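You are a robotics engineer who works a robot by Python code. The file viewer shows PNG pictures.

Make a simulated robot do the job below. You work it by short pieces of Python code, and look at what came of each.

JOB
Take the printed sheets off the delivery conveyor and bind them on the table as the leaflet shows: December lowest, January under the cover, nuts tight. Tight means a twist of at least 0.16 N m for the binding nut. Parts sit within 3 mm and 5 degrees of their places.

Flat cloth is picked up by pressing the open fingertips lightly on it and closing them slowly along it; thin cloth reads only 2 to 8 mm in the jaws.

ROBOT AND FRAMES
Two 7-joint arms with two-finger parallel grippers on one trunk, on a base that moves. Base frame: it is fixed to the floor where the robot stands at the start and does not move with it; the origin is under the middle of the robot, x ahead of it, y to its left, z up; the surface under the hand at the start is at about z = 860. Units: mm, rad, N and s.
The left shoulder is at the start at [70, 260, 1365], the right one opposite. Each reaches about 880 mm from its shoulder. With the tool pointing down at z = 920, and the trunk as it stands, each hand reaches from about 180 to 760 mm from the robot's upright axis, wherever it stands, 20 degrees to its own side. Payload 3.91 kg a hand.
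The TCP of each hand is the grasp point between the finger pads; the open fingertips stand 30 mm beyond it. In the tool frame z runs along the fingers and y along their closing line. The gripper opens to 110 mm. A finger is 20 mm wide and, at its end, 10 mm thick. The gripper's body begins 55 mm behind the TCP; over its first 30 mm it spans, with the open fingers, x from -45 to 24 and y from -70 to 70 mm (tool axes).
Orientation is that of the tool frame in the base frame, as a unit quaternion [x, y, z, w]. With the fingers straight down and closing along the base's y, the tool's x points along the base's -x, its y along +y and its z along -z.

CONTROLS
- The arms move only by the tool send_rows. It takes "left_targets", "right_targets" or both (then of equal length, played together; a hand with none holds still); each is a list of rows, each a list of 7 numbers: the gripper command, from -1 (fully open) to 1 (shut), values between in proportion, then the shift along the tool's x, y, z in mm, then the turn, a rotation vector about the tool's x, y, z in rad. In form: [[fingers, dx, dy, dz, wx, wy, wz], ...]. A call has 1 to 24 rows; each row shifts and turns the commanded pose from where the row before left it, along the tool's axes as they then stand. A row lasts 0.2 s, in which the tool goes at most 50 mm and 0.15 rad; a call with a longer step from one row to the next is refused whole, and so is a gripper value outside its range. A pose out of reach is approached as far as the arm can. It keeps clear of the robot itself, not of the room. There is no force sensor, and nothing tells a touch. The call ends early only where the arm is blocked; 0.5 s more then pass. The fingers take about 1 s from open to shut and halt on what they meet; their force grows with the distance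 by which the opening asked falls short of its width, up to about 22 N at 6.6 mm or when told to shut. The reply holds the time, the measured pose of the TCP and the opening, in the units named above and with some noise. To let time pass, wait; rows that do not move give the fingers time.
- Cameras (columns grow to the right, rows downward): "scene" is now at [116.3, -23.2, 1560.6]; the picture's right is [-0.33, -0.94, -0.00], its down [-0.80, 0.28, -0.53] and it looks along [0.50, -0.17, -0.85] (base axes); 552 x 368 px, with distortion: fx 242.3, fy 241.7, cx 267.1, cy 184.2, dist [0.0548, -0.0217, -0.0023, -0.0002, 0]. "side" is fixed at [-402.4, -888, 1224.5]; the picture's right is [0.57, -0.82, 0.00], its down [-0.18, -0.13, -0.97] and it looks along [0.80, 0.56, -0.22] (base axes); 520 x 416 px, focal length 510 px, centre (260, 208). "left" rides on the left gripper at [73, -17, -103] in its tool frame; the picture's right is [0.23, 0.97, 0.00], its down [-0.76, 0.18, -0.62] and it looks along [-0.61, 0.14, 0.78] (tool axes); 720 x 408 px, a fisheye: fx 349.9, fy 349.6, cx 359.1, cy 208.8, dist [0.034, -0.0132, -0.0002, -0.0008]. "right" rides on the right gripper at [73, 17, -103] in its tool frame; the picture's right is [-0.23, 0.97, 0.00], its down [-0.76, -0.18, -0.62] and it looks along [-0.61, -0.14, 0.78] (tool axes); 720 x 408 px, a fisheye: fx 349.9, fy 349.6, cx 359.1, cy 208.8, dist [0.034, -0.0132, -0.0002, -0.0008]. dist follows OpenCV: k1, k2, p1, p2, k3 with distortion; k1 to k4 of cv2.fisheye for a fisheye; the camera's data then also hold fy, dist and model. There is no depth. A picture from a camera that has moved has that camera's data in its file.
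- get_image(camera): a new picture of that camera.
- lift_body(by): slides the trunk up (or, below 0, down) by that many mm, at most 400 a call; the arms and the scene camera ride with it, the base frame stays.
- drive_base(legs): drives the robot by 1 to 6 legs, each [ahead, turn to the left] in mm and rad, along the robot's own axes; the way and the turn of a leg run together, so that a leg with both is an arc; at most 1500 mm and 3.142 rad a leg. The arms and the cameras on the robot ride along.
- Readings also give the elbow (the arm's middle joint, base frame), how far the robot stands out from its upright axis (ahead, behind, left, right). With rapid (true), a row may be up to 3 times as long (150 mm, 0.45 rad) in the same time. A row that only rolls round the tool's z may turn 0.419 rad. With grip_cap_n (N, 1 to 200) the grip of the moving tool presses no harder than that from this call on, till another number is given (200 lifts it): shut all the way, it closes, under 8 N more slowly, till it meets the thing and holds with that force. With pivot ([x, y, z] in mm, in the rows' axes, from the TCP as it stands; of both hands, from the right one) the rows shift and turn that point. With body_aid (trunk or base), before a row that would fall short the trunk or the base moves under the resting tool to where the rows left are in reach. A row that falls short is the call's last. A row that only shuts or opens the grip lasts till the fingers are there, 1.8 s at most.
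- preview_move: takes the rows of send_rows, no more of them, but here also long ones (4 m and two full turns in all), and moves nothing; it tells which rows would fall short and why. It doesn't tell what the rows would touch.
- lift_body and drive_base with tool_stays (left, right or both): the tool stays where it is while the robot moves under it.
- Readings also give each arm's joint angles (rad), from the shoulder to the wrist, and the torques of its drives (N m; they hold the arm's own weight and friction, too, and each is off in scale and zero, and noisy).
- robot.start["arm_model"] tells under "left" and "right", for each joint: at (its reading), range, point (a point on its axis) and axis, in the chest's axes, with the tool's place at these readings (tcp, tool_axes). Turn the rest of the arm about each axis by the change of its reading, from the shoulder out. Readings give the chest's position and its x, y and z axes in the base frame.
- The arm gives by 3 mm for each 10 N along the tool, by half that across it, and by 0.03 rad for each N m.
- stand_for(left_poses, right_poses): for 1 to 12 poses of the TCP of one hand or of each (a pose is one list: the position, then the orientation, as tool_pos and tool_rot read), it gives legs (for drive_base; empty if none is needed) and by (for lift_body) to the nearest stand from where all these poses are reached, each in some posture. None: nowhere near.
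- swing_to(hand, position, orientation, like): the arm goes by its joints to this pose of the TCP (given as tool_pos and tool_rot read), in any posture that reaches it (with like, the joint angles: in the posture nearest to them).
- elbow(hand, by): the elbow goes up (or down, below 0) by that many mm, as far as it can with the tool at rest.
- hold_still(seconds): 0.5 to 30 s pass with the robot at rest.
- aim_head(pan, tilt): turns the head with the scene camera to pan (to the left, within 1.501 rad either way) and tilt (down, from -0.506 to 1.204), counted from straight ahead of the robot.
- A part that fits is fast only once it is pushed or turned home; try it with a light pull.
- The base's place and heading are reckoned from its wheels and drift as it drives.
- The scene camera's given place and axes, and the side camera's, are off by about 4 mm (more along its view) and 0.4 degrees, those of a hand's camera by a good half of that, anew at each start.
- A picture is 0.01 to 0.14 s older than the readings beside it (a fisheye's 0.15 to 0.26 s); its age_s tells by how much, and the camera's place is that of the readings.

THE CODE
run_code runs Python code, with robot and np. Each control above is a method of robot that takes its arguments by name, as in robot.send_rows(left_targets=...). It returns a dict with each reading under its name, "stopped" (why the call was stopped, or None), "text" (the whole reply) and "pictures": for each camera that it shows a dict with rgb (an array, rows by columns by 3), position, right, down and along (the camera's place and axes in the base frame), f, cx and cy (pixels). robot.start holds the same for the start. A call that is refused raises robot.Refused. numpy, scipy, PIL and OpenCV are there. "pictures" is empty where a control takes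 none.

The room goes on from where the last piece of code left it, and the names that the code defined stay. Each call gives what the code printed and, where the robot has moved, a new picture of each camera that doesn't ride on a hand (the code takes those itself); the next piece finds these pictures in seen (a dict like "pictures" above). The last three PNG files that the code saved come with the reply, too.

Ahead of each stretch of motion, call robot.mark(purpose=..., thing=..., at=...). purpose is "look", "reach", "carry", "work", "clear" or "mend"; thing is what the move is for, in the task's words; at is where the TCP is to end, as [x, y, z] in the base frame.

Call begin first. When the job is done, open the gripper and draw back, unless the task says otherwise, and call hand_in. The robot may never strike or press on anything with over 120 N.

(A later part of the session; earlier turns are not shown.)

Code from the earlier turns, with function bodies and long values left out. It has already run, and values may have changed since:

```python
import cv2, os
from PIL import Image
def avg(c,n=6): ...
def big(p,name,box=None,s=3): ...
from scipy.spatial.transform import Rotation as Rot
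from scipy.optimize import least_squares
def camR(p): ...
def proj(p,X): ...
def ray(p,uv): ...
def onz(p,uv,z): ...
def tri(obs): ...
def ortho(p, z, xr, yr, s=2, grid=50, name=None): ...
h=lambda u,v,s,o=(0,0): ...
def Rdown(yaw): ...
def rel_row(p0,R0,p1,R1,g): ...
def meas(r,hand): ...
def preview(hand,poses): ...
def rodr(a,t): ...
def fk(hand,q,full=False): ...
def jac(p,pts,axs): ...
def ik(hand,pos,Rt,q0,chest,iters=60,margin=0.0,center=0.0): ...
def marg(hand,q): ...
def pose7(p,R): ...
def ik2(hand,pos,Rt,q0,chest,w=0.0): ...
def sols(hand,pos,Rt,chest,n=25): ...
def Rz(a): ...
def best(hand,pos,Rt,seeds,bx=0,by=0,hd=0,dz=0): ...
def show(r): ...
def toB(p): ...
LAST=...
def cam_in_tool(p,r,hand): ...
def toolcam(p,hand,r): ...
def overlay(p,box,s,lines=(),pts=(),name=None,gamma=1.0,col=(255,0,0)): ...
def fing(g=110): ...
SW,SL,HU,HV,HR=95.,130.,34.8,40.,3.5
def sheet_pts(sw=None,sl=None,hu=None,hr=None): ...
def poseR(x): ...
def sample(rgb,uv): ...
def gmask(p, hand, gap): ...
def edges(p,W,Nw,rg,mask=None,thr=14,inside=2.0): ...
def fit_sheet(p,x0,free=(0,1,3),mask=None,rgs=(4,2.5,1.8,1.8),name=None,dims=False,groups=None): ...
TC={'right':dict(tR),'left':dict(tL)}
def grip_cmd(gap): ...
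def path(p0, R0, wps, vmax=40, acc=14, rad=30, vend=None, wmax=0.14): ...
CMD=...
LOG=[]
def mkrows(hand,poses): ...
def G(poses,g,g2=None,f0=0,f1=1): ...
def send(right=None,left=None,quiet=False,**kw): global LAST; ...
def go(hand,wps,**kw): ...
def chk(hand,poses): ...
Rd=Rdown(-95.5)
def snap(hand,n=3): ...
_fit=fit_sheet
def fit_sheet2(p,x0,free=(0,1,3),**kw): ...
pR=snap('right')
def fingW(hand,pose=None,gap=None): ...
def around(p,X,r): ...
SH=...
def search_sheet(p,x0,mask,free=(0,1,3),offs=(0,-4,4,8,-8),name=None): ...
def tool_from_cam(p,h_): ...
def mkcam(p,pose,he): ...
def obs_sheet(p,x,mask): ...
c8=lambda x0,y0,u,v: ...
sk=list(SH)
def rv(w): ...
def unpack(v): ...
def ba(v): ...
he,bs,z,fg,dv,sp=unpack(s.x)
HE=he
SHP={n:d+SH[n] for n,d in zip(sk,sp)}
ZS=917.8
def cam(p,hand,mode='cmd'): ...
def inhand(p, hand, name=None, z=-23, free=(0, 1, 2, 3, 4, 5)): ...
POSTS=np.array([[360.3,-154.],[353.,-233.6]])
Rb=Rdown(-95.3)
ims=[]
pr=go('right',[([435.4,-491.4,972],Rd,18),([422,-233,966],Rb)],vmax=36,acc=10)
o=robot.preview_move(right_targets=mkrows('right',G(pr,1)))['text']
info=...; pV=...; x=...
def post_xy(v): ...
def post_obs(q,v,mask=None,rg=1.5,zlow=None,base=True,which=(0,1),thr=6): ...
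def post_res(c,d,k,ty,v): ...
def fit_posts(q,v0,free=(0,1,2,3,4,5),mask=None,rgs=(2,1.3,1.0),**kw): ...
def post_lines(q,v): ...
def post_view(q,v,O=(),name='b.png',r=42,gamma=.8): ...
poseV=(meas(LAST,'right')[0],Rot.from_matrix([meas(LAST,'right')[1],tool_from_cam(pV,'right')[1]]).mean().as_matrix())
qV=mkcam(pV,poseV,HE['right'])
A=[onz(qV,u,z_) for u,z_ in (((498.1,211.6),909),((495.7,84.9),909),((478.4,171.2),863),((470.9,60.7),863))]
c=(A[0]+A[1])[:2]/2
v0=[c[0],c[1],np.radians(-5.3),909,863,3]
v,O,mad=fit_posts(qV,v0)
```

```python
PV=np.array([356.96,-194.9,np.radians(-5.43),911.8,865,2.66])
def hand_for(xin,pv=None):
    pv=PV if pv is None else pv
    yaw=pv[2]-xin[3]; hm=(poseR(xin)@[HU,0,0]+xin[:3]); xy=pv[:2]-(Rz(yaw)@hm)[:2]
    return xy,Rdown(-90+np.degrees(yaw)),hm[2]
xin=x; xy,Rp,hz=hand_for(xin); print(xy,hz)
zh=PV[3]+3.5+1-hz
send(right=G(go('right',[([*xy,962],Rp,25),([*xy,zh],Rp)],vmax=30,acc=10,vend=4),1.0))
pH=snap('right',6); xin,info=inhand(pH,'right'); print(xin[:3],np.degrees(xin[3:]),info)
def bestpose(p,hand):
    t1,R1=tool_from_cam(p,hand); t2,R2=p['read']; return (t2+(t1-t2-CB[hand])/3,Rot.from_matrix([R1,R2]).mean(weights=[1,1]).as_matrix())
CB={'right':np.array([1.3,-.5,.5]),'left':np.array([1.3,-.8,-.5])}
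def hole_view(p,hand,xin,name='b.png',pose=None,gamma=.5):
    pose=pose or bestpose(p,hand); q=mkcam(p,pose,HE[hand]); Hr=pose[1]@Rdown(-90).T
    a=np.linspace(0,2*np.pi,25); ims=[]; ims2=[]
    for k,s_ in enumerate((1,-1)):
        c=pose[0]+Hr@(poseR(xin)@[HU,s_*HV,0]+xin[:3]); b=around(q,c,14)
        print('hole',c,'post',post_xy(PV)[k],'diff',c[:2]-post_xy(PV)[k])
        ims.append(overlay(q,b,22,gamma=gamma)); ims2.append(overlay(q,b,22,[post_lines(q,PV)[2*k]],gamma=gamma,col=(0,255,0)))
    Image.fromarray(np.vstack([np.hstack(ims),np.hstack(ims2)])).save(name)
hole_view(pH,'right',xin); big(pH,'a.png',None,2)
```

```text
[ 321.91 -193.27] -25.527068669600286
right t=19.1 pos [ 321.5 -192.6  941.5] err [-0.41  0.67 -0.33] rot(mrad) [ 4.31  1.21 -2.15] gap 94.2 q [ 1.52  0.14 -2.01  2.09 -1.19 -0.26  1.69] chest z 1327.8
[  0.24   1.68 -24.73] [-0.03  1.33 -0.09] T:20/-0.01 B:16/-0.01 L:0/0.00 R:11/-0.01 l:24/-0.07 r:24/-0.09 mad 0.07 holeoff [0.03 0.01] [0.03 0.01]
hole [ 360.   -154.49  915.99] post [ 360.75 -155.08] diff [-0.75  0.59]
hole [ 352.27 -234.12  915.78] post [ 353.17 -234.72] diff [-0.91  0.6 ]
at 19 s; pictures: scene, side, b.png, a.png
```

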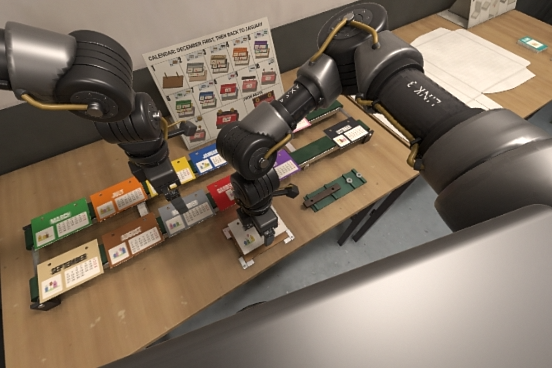

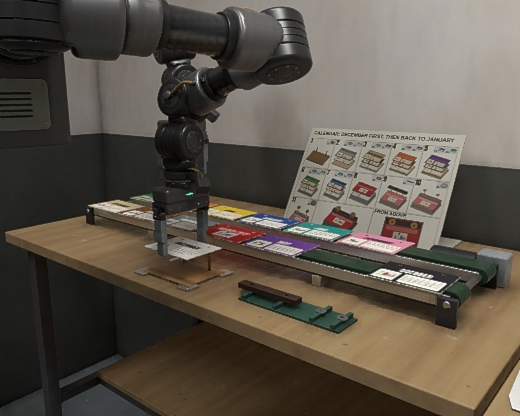

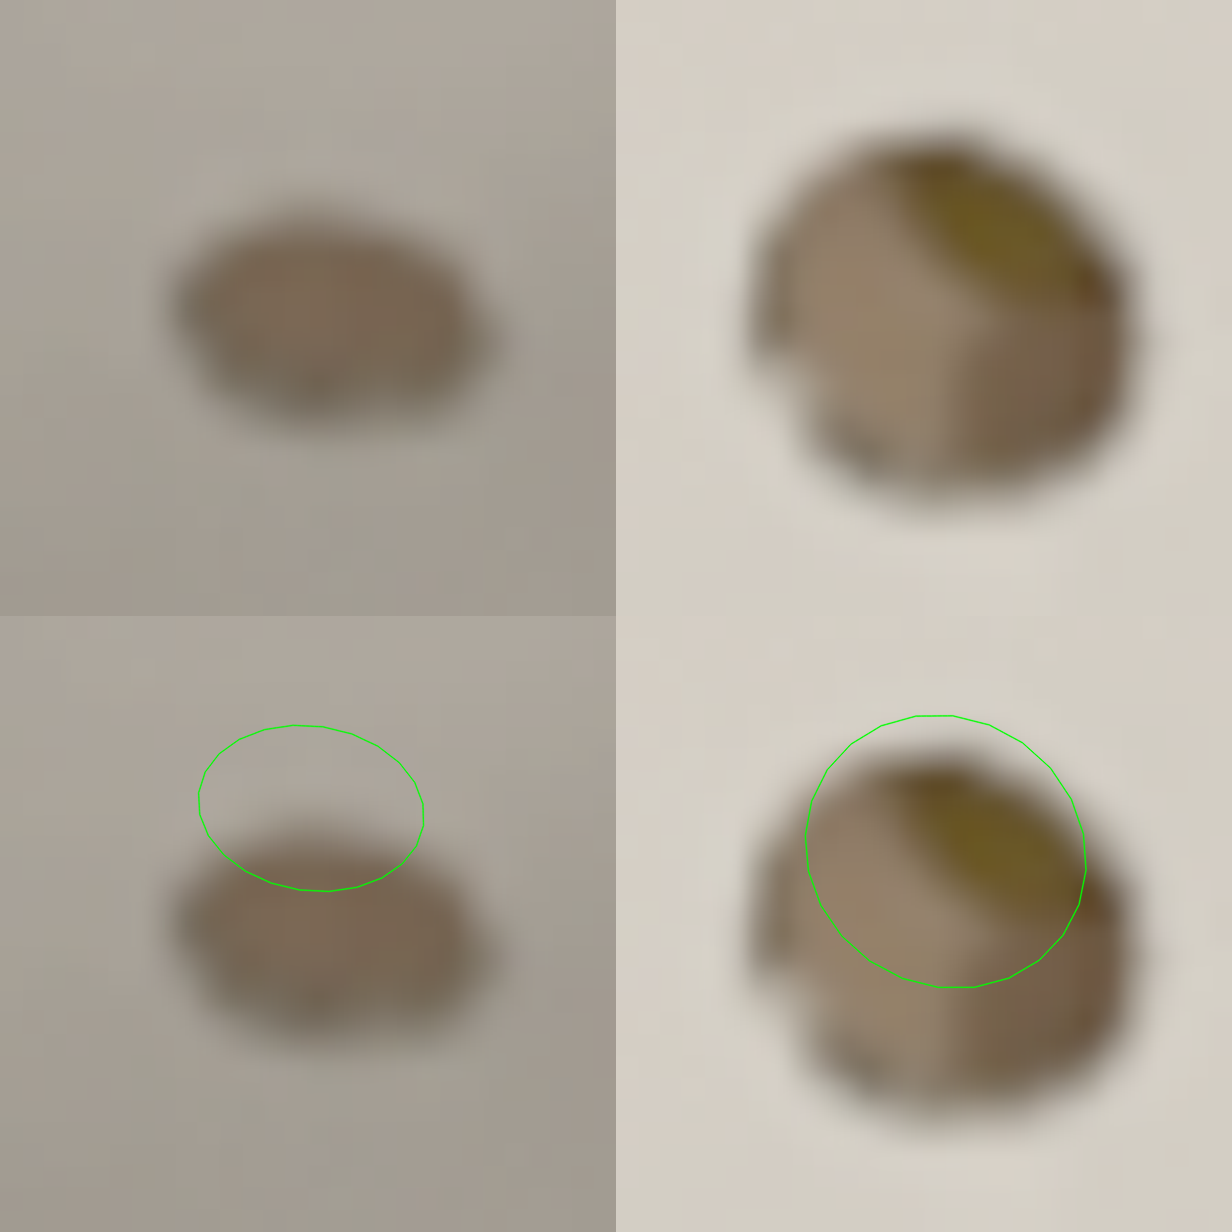

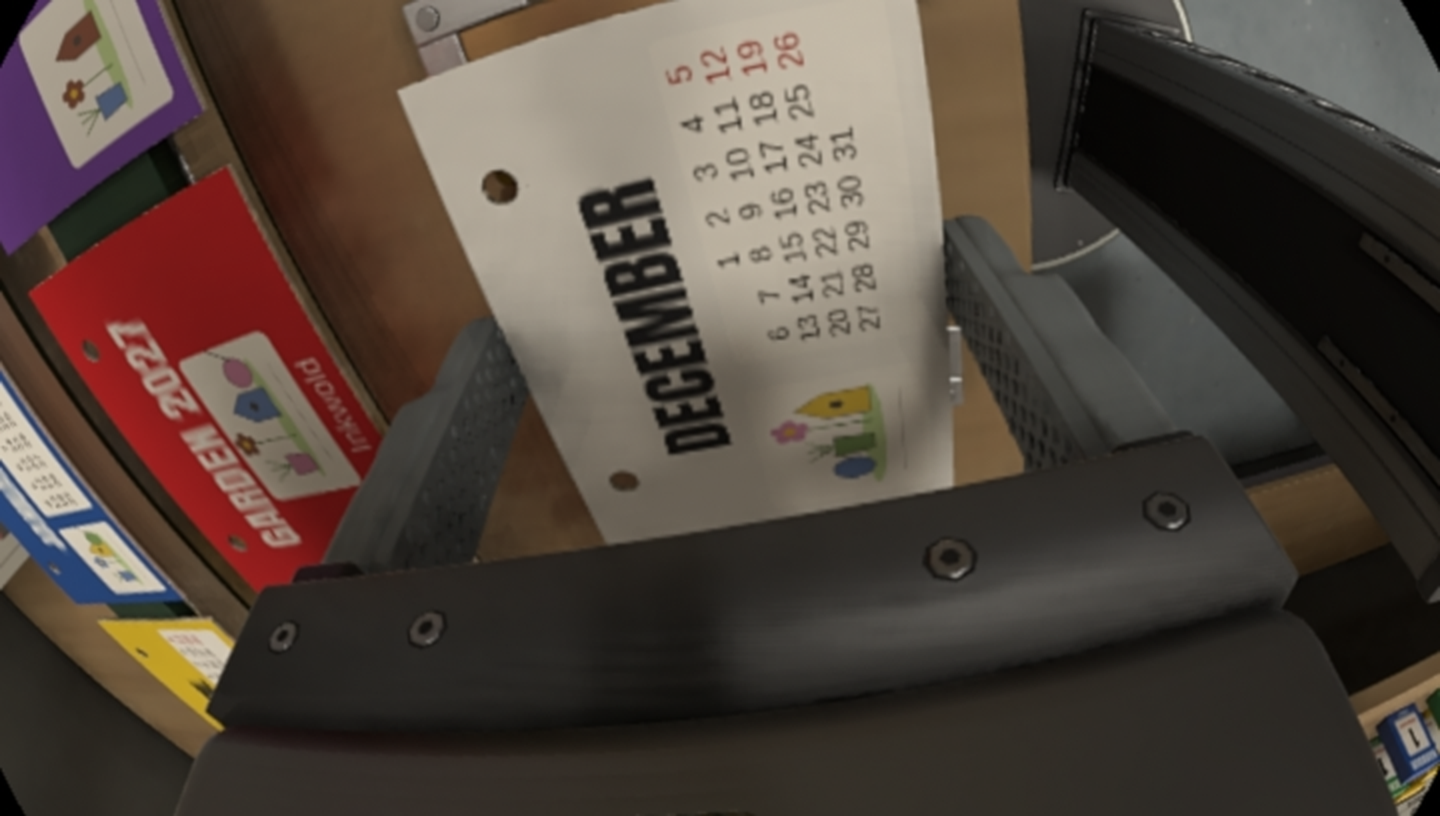

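```python
def heldmask(p,hand,xin):
    m=gmask(p,hand,93); q=mkcam(p,(np.zeros(3),Rdown(-90)),HE[hand])
    X,N,Gp=sheet_pts(); X=(X+N*1.2)[Gp<4]; X=np.r_[X,np.array([(1,1,0),(1,-1,0),(-1,-1,0),(-1,1,0)])*[49,66,0]]
    cv2.fillConvexPoly(m,cv2.convexHull(proj(q,X@poseR(xin).T+xin[:3]).astype(np.int32)),1); return m
qH=mkcam(pH,bestpose(pH,'right'),HE['right'])
for nm,q in (('V',qV),('H',qH)):
    m=heldmask(q,'right',xin)
    for n in ('cov','may','jan','jun'):
        s=SHP[n]
        try:
            x,sc,info=search_sheet(q,[s[0],s[1],ZS,np.radians(s[2]),0,0],m,offs=(0,-2,2)); x2,i2=_fit(q,x,free=(0,1,2,3),mask=m,rgs=(1.8,1.8))
            print(nm,n,x[:2]-s[:2],round(np.degrees(x[3])-s[2],2),sc,info[:75],'| z',x2[:3]-[s[0],s[1],0])
        except Exception as e: print(nm,n,'fail')
Image.fromarray(np.vstack([np.hstack([ortho(q,z_,(250,400),(-290,-90),4,grid=10) for q in (qV,qH)]) for z_ in (864,)])).save('a.png')
Image.fromarray(np.hstack([ortho(q,ZS,(390,660),(-370,-130),3.3,grid=20) for q in (qV,qH)])).save('b.png')
big(avg('side',6),'c.png',(140,215,240,295),14)
```

```text
V cov [-0.01  0.56] -0.13 58 T:12/-0.14 B:0/0.00 L:0/0.00 R:5/-0.51 l:24/-0.09 r:18/-0.11 mad 0.21 holeo | z [  0.47   0.97 917.06]
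V may [-0.17  1.54] -0.29 41 T:12/-0.10 B:0/0.00 L:5/-0.01 R:0/0.00 l:24/-0.05 r:0/0.00 mad 0.09 holeoff | z [  0.21   1.56 917.2 ]
V jan [-0.07  1.06] 0.36 81 T:27/-0.51 B:14/-0.30 L:0/0.00 R:23/-0.01 l:11/-0.70 r:24/-0.21 mad 0.40 ho | z [  1.07   1.44 916.97]
V jun [0.32 0.86] 0.17 69 T:8/-0.71 B:18/-0.18 L:23/0.00 R:0/0.00 l:24/-0.06 r:0/0.00 mad 0.11 holeof | z [  1.46   0.93 916.66]
H cov [-3.56  0.3 ] -0.21 89 T:29/-0.11 B:16/-1.20 L:0/0.00 R:23/-0.00 l:24/-0.20 r:24/0.00 mad 0.20 hol | z [ -0.97   0.34 916.13]
H may [-2.59  1.4 ] -0.13 29 T:0/0.00 B:6/0.00 L:23/-0.01 R:0/0.00 l:0/0.00 r:0/0.00 mad 0.01 holeoff [0 | z [-108.34   16.7  1042.91]
H jan [ 0.15 -1.84] -0.23 46 T:0/0.00 B:24/0.00 L:22/-0.00 R:0/0.00 l:3/-0.00 r:0/0.00 mad 0.20 holeoff  | z [  0.04  -1.87 917.85]
H jun [0. 0.] 0.0 0 T:0/0.00 B:0/0.00 L:0/0.00 R:0/0.00 l:0/0.00 r:0/0.00 mad nan holeoff [0. 0 | z [  0.    0.  917.8]
at 19 s; pictures: a.png, b.png, c.png
```

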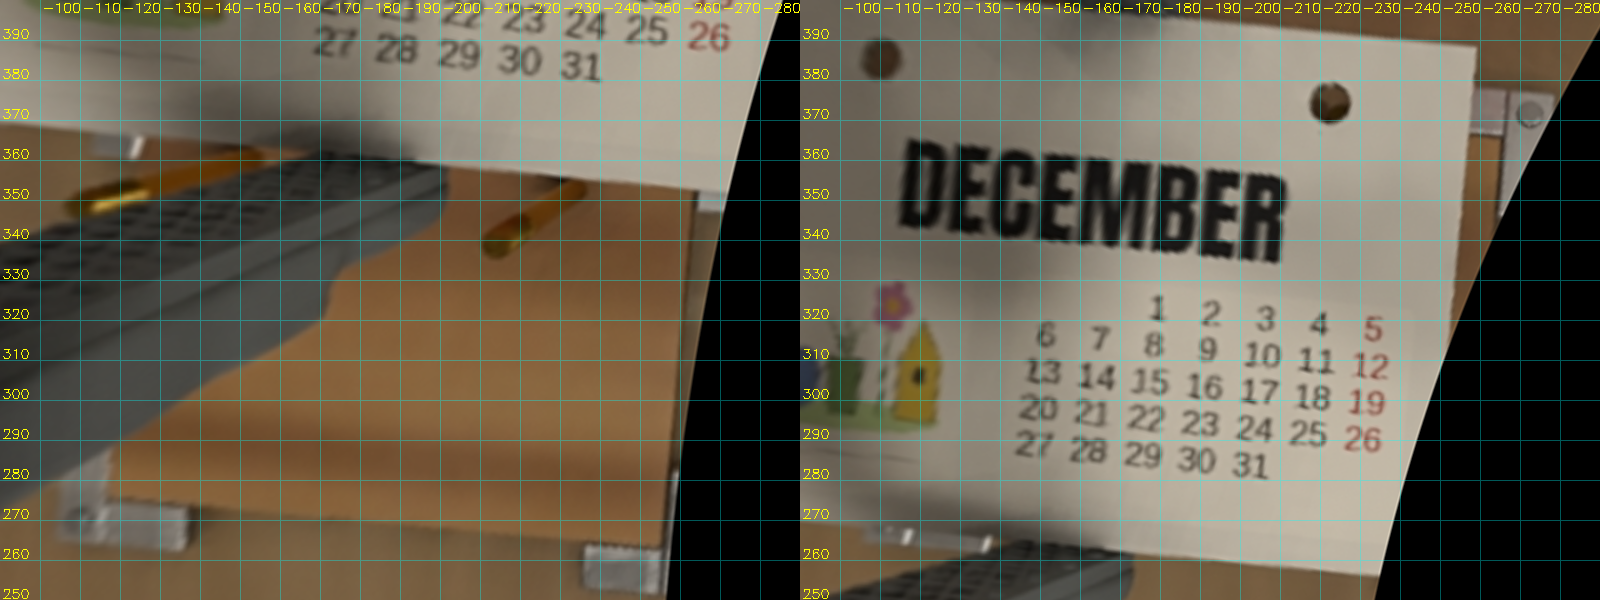

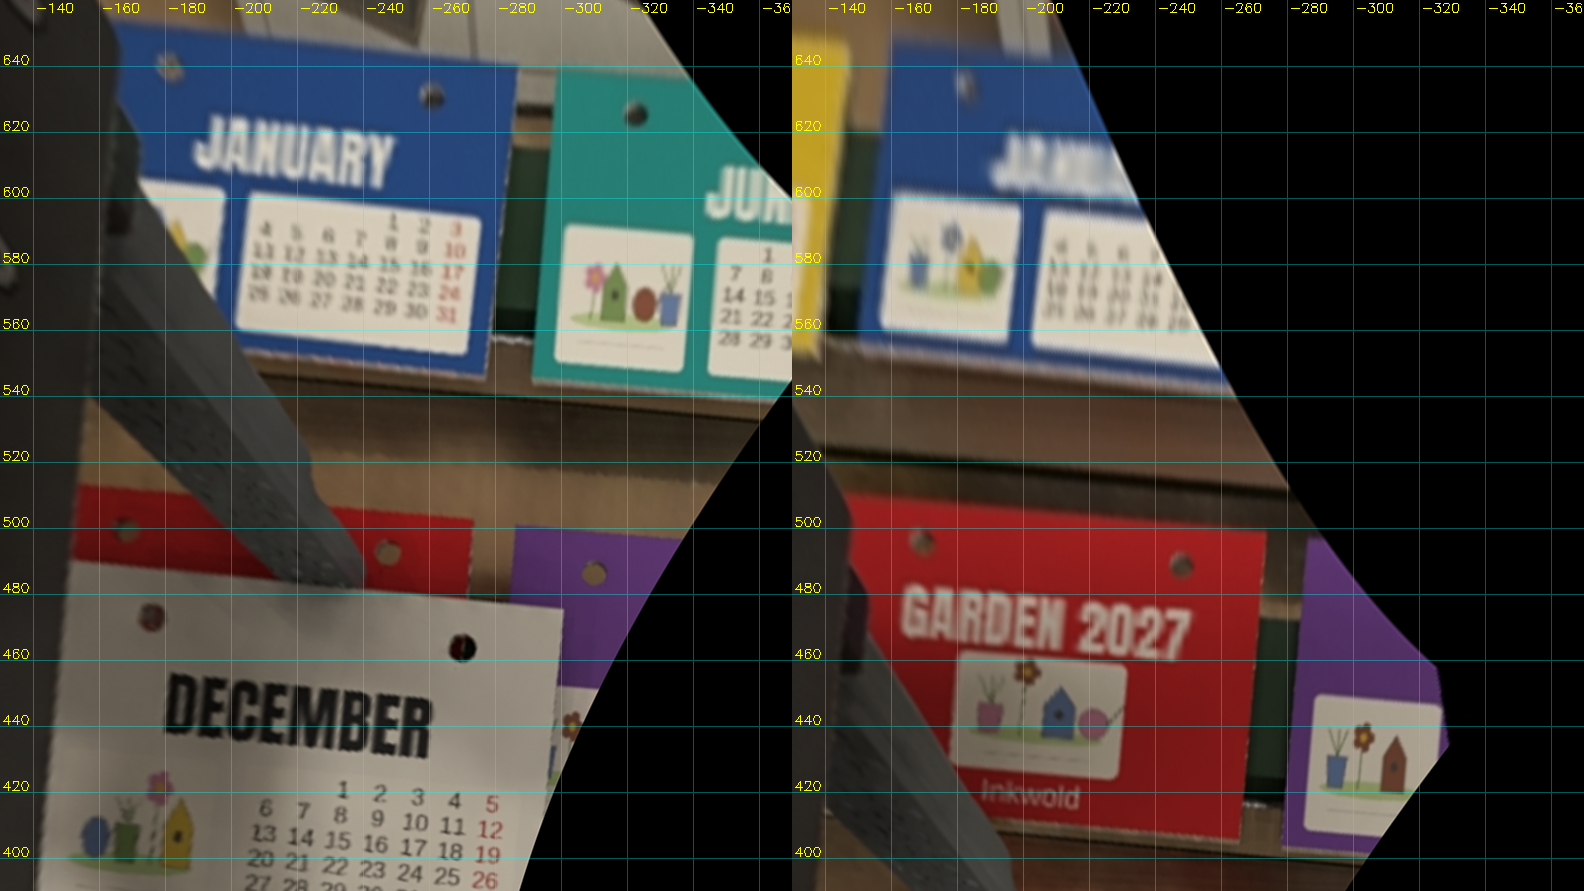

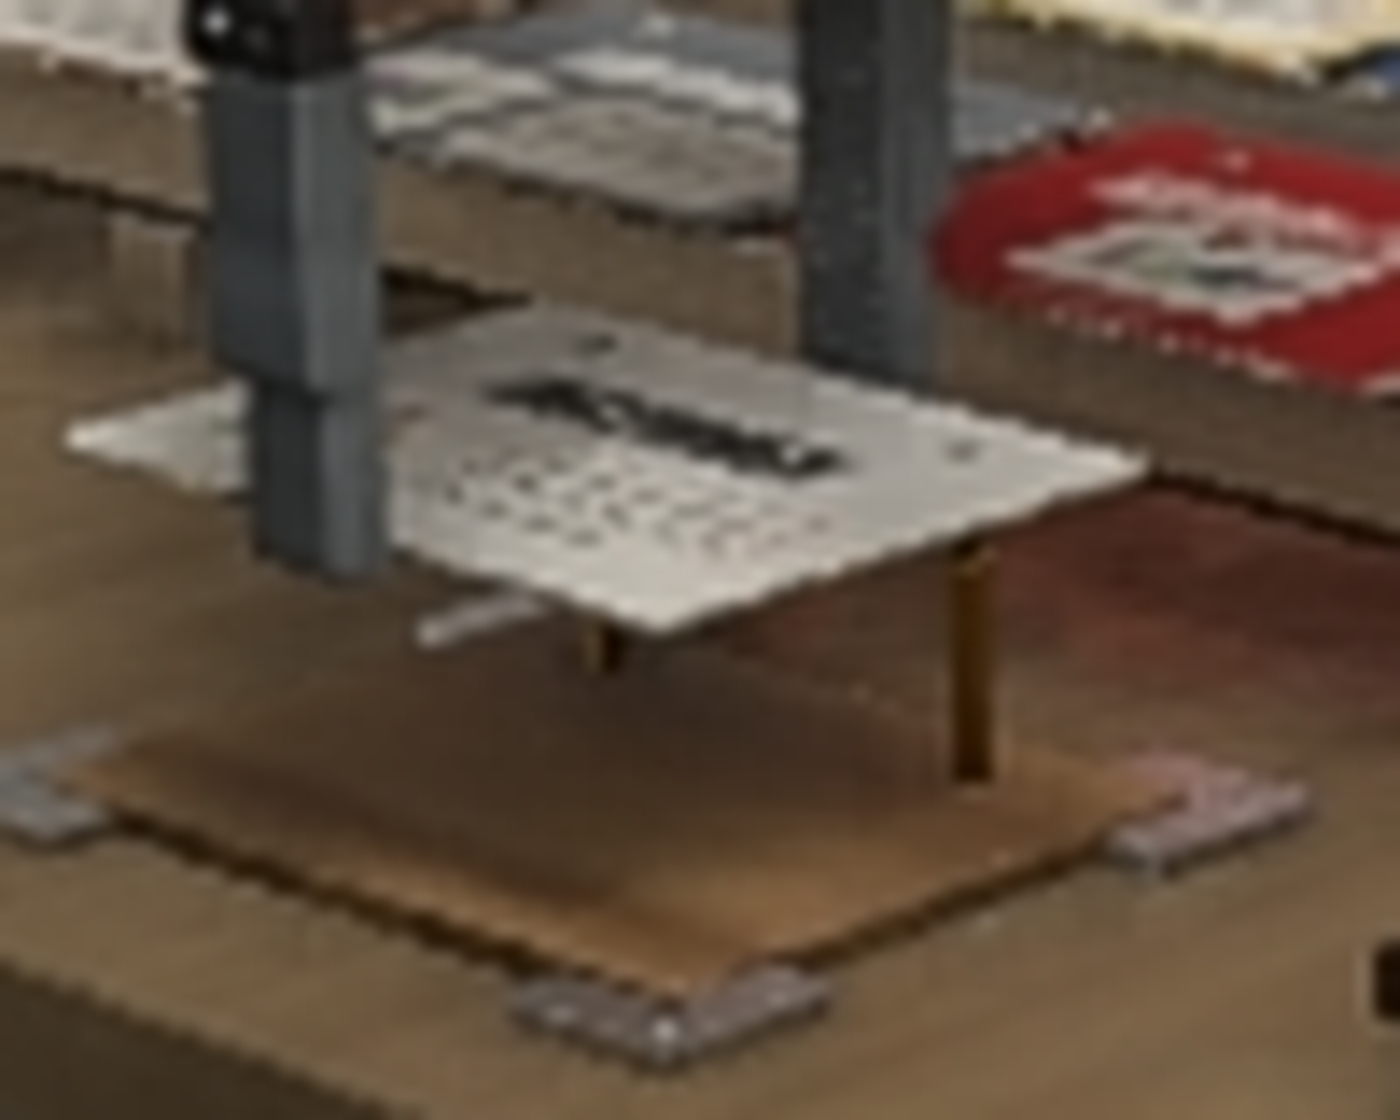

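```python
cH=bestpose(pH,'right'); Hr=cH[1]@Rdown(-90).T
hc=[cH[0]+Hr@(poseR(xin)@[HU,s_*HV,0]+xin[:3]) for s_ in (1,-1)]
b=around(qH,hc[1],14); arc=np.array([[(u-616+.5)/22-.5+b[0],(v_+.5)/22-.5+b[1]] for u,v_ in [(895,185),(915,232),(955,275),(1005,300),(1060,310)]])
for zt in (907,909,911,913):
    Q=onz(qH,arc,zt)[:,:2]; c=least_squares(lambda c:np.linalg.norm(Q-c,axis=1)-2.75,hc[1][:2]+[-2,-2]).x; print(zt,'post-hole',c-hc[1][:2],'gap',hc[1][2]-zt)
# joint adjustment: relative pose of H to V from the resting sheets, posts from V
def stat_obs(q,names,m):
    o=[]
    for n in names:
        s=SHP[n]; x,sc,info=search_sheet(q,[s[0],s[1],916.8,np.radians(s[2]),0,0],m,offs=(0,-2,2)); o.append((n,)+obs_sheet(q,x,m))
    return o
oV=stat_obs(qV,['cov','may','jan'],heldmask(qV,'right',xin)); oH=stat_obs(qH,['cov','may'],heldmask(qH,'right',xin))
OV=post_obs(qV,v,None,1.0)
def adj(u):
    dH=u[:6]; z=u[6]; sp={n:SHP[n]+u[7+3*i:10+3*i] for i,n in enumerate(['cov','may','jan'])}; pv=PV+np.r_[u[16:18],u[18]/100,u[19:22]]
    q2=mkcam(pH,(cH[0]+dH[:3],rv(dH[3:]/1000)@cH[1]),HE['right']); out=[]
    for q,o in ((qV,oV),(q2,oH)):
        for n,uv,X,N in o:
            Q=onz(q,uv,917+z); s=sp[n]; out.append((((Q-[s[0],s[1],917+z])@Rz(np.radians(s[2]))-X)*N).sum(1)/0.5)
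    for k,uv,ty in OV: out.append(post_res(qV['position'],ray(qV,uv),k,ty,pv)[ty<2]/0.4)
    out.append(post_res(q2['position'],ray(q2,arc),1,np.ones(5),pv)/0.2)
    out+=[dH/[1,1,1,2,2,2],u[7:16]/3,u[16:]/3]
    return np.concatenate(out)
s=least_squares(adj,np.zeros(22),loss='cauchy',f_scale=1); u=s.x; pv=PV+np.r_[u[16:18],u[18]/100,u[19:22]]
print('dH',u[:6],'z',917+u[6],'cov',SHP['cov']+u[7:10],'posts',pv,np.degrees(pv[2]))
c2=(cH[0]+u[:3],rv(u[3:6]/1000)@cH[1]); Hr=c2[1]@Rdown(-90).T
for k,s_ in enumerate((1,-1)):
    c=c2[0]+Hr@(poseR(xin)@[HU,s_*HV,0]+xin[:3]); print('post-hole',post_xy(pv)[k]-c[:2],'gap',c[2]-pv[3])
```

```text
907 post-hole [ 0.68 -0.06] gap 8.783823676535235
909 post-hole [-0.17 -0.5 ] gap 6.783823676535235
911 post-hole [-1.01 -0.94] gap 4.783823676535235
913 post-hole [-1.86 -1.38] gap 2.783823676535235
dH [ 1.64  0.4   0.58 -1.56 -0.99  0.62] z 917.0302838217611 cov [ 461.87 -204.4    -4.98] posts [ 356.96 -194.84   -0.1   911.41  865.      2.7 ] -5.451572678585827
post-hole [-0.88 -0.92] gap 5.133530380955335
post-hole [-0.8  -0.93] gap 5.047129181718901
at 19 s; pictures: none, as the robot has not moved
```

```python
PV=pv.copy(); COV=SHP['cov']+u[7:10]; ZS=917.0
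t,R=CMD['right']
send(right=G(go('right',[(t+[-0.85,-0.92,-3.5],R)],acc=3),1.0))
pH2=snap('right',6); xin,info=inhand(pH2,'right'); print(xin[:3],np.degrees(xin[3:]),info)
def relocate(p,hand,xin=None,ref=None,pose=None):
    # tool pose from the resting cover sheet (ref: x,y,yaw deg), with the readings as a prior
    ref=COV if ref is None else ref
    c0=pose or bestpose(p,hand); q=mkcam(p,c0,HE[hand]); m=heldmask(p,hand,xin) if xin is not None else gmask(p,hand,p['gap'])
    x,sc,info=search_sheet(q,[ref[0],ref[1],ZS,np.radians(ref[2]),0,0],m,offs=(0,-2,2)); x,info=_fit(q,x,free=(0,1,2,3),mask=m,rgs=(1.8,1.8)); uv,X,N=obs_sheet(q,x,m)
    def f(d):
        q2=mkcam(p,(c0[0]+d[:3],rv(d[3:]/1000)@c0[1]),HE[hand]); Q=onz(q2,uv,ZS)
        return np.r_[(((Q-[ref[0],ref[1],ZS])@Rz(np.radians(ref[2]))-X)*N).sum(1)/0.5,d/[1.5,1.5,1,2,2,2]]
    d=least_squares(f,np.zeros(6),loss='cauchy').x; print('relocate',d,'n',len(uv))
    return (c0[0]+d[:3],rv(d[3:]/1000)@c0[1])
print(relocate(pH,'right',xin)[0]-pH['cmd'][0]); c3=relocate(pH2,'right',xin); print(c3[0]-pH2['cmd'][0])
hole_view(pH2,'right',xin,pose=c3)
```

```text
right t=20.1 pos [ 322.  -193.8  938.7] err [0.94 0.39 0.37] rot(mrad) [ 4.31  1.21 -2.15] gap 94.2 q [ 1.52  0.15 -2.02  2.08 -1.19 -0.26  1.68] chest z 1327.8
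[  0.22   1.7  -24.74] [-0.04  1.26 -0.09] T:20/-0.01 B:17/-0.01 L:0/0.00 R:11/-0.00 l:24/-0.05 r:24/-0.09 mad 0.08 holeoff [ 0.04 -0.  ] [0.02 0.01]
relocate [ 1.58  0.5   0.66 -1.6  -0.74  0.35] n 115
[0.81 1.06 0.32]
relocate [ 0.85  0.09  0.23 -1.94 -1.92 -0.29] n 116
[1.81 0.56 0.63]
hole [ 361.75 -155.44  913.5 ] post [ 360.76 -155.02] diff [ 0.99 -0.42]
hole [ 354.04 -235.07  913.43] post [ 353.16 -234.66] diff [ 0.88 -0.4 ]
at 20 s; pictures: scene, side, b.png
```

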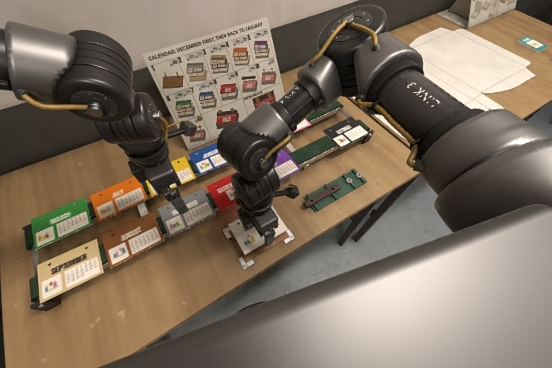

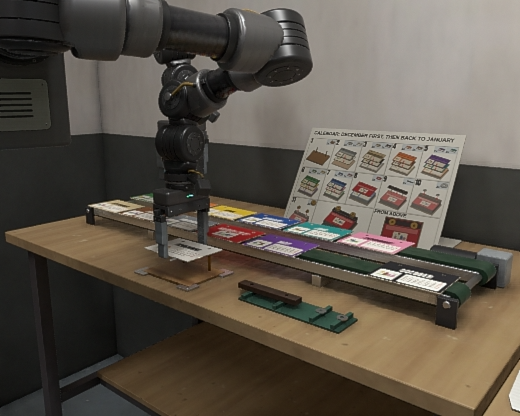

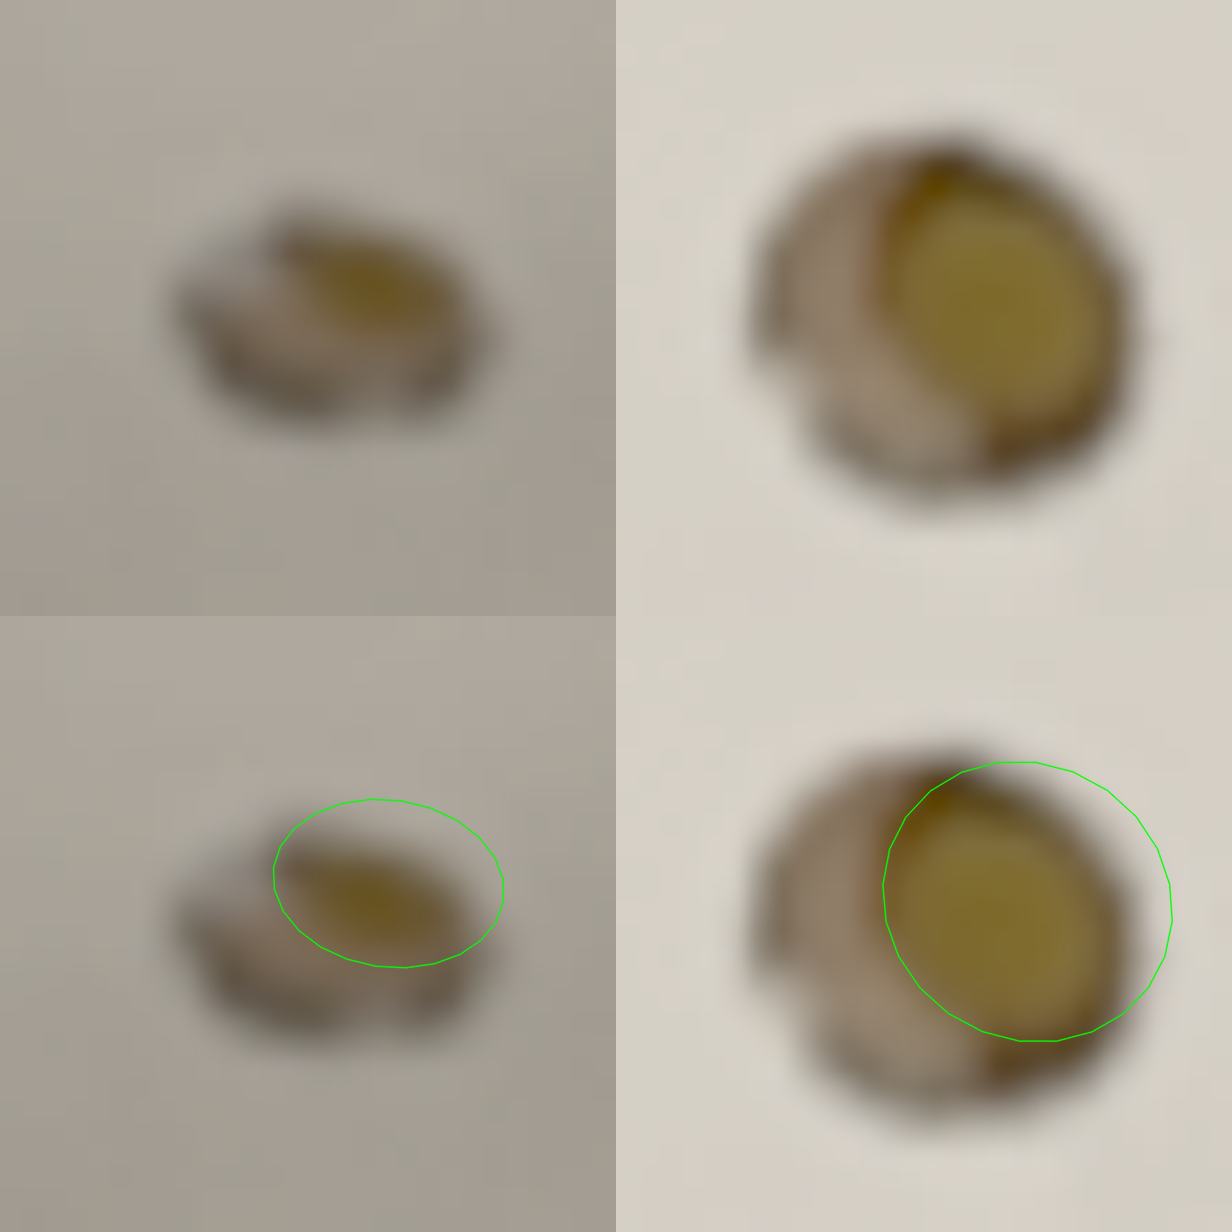

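```python
t,R=CMD['right']
send(right=G([(t+[-0.95,0.35,-0.5],R)],1.0))
pH3=snap('right',6); xin,info=inhand(pH3,'right'); print(xin[:3],np.degrees(xin[3:]),info)
c3=relocate(pH3,'right',xin); print(c3[0]-pH3['cmd'][0])
hole_view(pH3,'right',xin,pose=c3)
```

```text
right t=20.7 pos [ 319.4 -192.8  938.6] err [-0.71  1.04  0.77] rot(mrad) [ 4.3   1.21 -0.67] gap 94.2 q [ 1.51  0.15 -2.02  2.09 -1.19 -0.27  1.69] chest z 1327.8
[  0.24   1.69 -24.75] [-0.02  1.37 -0.15] T:20/0.00 B:16/0.00 L:0/0.00 R:11/0.00 l:24/-0.02 r:24/-0.02 mad 0.03 holeoff [-0.01 -0.02] [0.03 0.03]
relocate [ 3.4  -0.34 -0.87 -1.1  -4.54 -1.43] n 116
[ 2.51  0.75 -0.45]
hole [ 361.55 -154.87  911.9 ] post [ 360.76 -155.02] diff [0.79 0.15]
hole [ 353.87 -234.5   911.84] post [ 353.16 -234.66] diff [0.71 0.16]
at 21 s; pictures: scene, side, b.png
```

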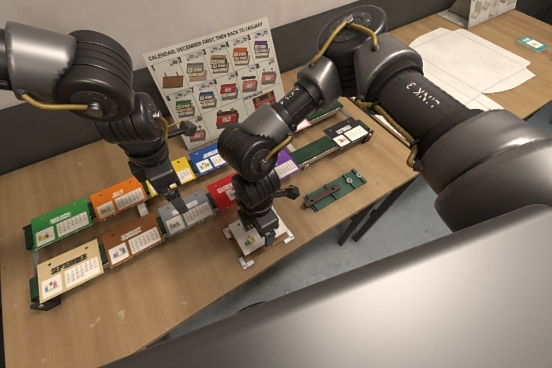

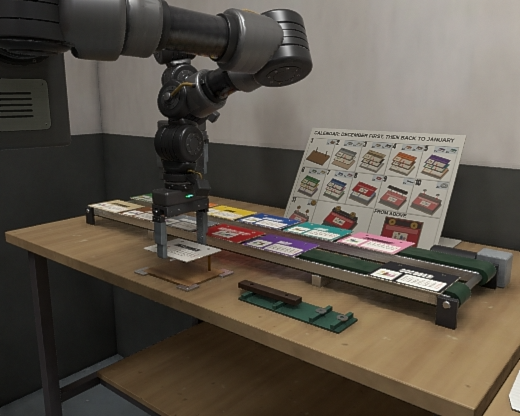

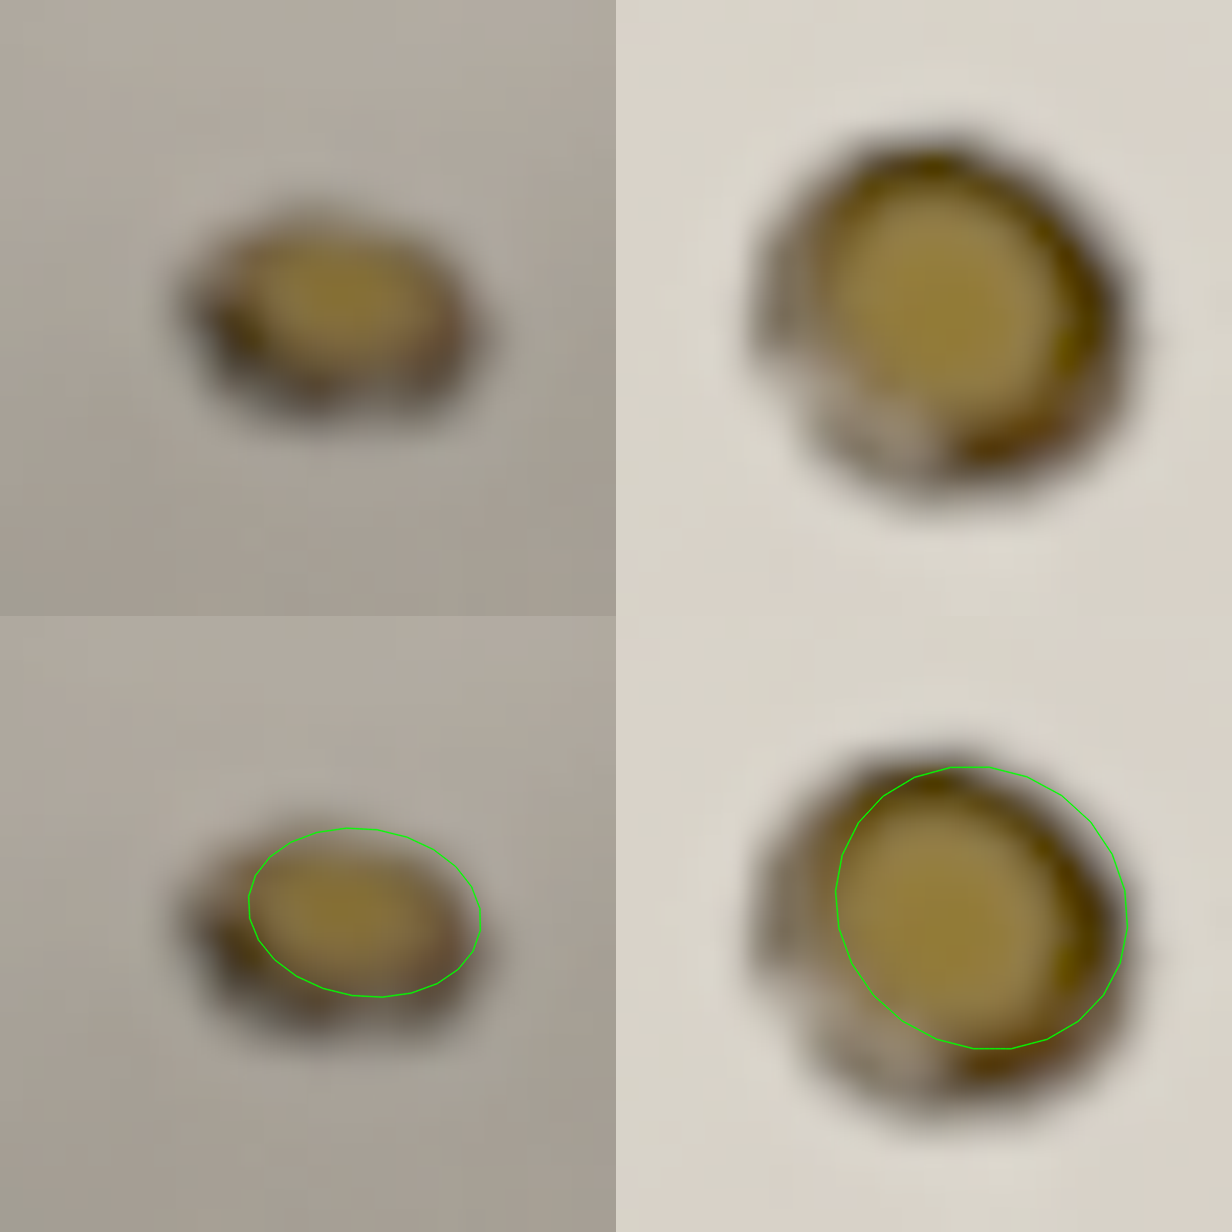

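```python
t,R=CMD['right']; print(t)
send(right=G(go('right',[([t[0],t[1],896.5],R)],vmax=10,acc=2.5,vend=3),1.0))
pD=snap('right',4); xin2,info=inhand(pD,'right'); print(xin2[:3],np.degrees(xin2[3:]),info)
big(pD,'a.png',None,2); big(avg('side',4),'c.png',(130,215,250,305),12)
```

```text
[ 320.11 -193.84  937.83]
right t=22.5 pos [ 320.2 -194.1  896.2] err [ 0.09 -0.26 -0.3 ] rot(mrad) [-2.96 -2.69 -2.15] gap 94.2 q [ 1.42  0.14 -2.06  2.   -1.16 -0.34  1.61] chest z 1327.8
[  0.17   1.69 -24.76] [-0.03  1.07 -0.11] T:21/-0.00 B:17/-0.01 L:0/0.00 R:11/0.00 l:20/-0.09 r:20/-0.15 mad 0.10 holeoff [0.17 0.18] [0.15 0.11]
at 23 s; pictures: scene, side, a.png, c.png
```

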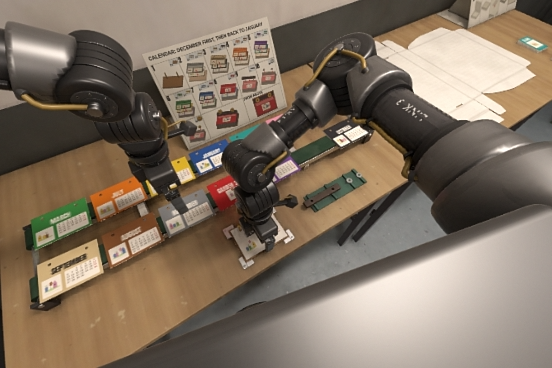

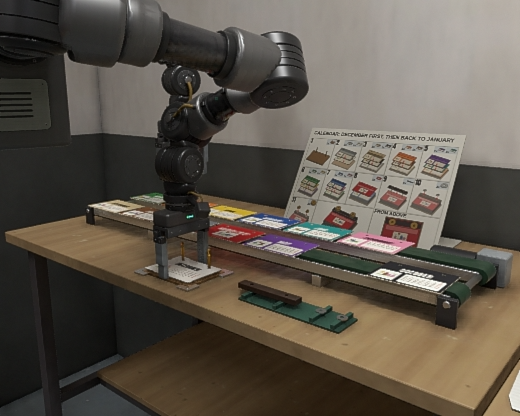

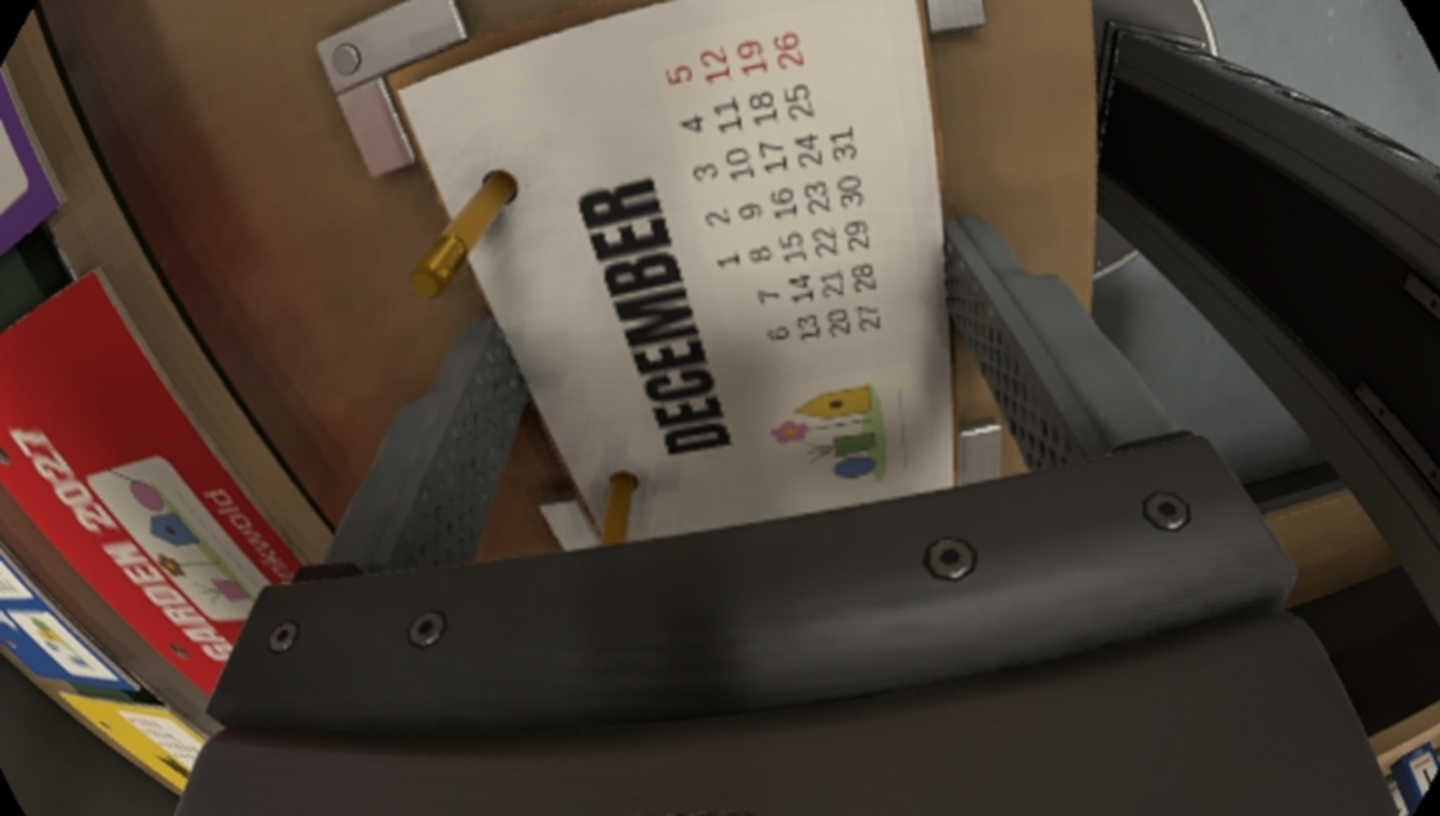

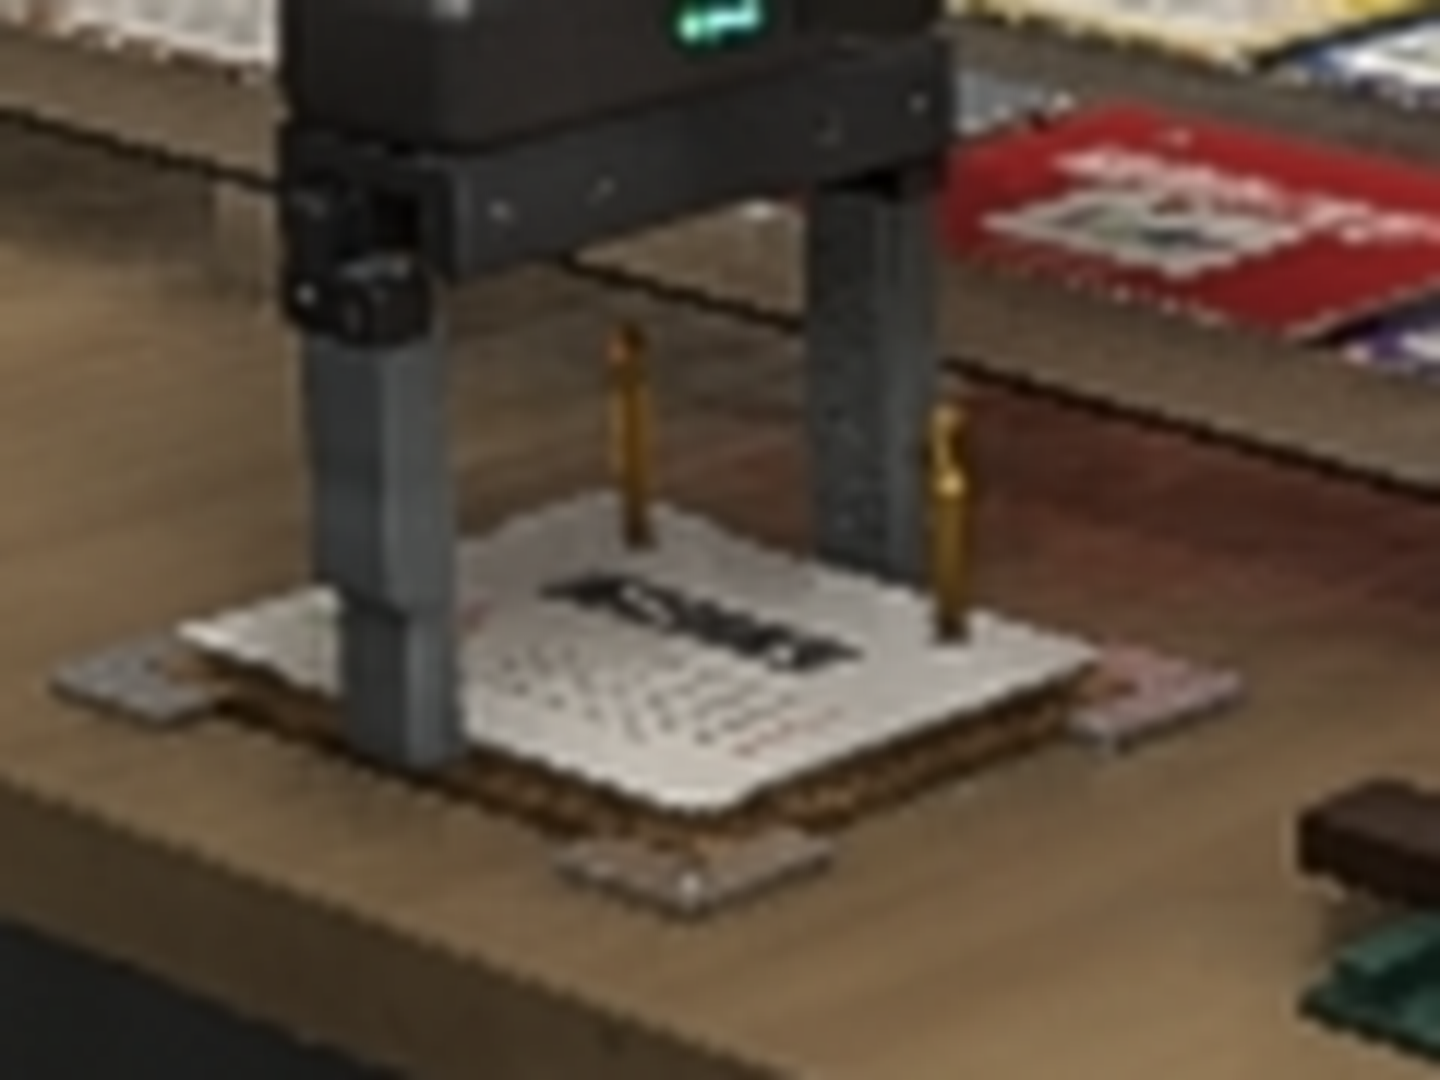

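```python
robot.mark(purpose='clear',thing='December sheet',at=[422.6,-631.7,985])
send(right=[(*CMD['right'],-1.0)])
pS=snap('right',4); qS=mkcam(pS,bestpose(pS,'right'),HE['right'])
x,sc,info=search_sheet(qS,[322,-191.5,865,np.radians(-5.45),0,0],gmask(pS,'right',110),offs=(0,-2,2),free=(0,1,2,3)); x,info=_fit(qS,x,free=range(6),mask=gmask(pS,'right',110),rgs=(1.5,1.5)); print(x[:3],np.degrees(x[3:]),info)
big(pS,'a.png',None,2)
t,R=CMD['right']; s=SHP['oct']
pr=go('right',[([t[0],t[1],985],R,30),([s[0],s[1],985],Rdown(-90+s[2]))],vmax=42,acc=12)
send(right=G(pr,-1))
pO=snap('right',3); qO=mkcam(pO,bestpose(pO,'right'),HE['right'])
x,sc,info=search_sheet(qO,[s[0],s[1],ZS,np.radians(s[2]),0,0],gmask(pO,'right',110),offs=(0,-2,2),free=(0,1,2,3)); print('oct',x[:3],np.degrees(x[3]),info)
big(pO,'b.png',None,2)
```

```text
right t=23.3 pos [ 320.3 -194.1  896.1] err [ 0.19 -0.26 -0.4 ] rot(mrad) [-2.83  0.13 -2.15] gap 109.9 q [ 1.42  0.14 -2.06  2.   -1.16 -0.34  1.61] chest z 1327.8
[ 320.34 -192.63  867.56] [-5.49  0.79  0.12] T:29/0.00 B:28/0.00 L:0/0.00 R:11/-0.00 l:20/-0.09 r:20/-0.10 mad 0.09 holeoff [0.1  0.09] [0.21 0.14]
right t=26.9 pos [ 422.  -630.6  984.1] err [-0.63  1.08 -0.9 ] rot(mrad) [ 5.65 -0.24 -0.32] gap 109.9 q [ 1.66  0.72 -2.15  1.11 -1.12  0.28  0.21] chest z 1329.4
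oct [ 421.97 -634.41  916.62] -5.026646655515473 T:31/-0.01 B:27/0.01 L:10/-0.07 R:3/-0.25 l:24/-0.10 r:24/-0.19 mad 0.11 holeoff [0.35 0.15] [0.37 0.11]
at 27 s; pictures: scene, side, a.png, b.png
```

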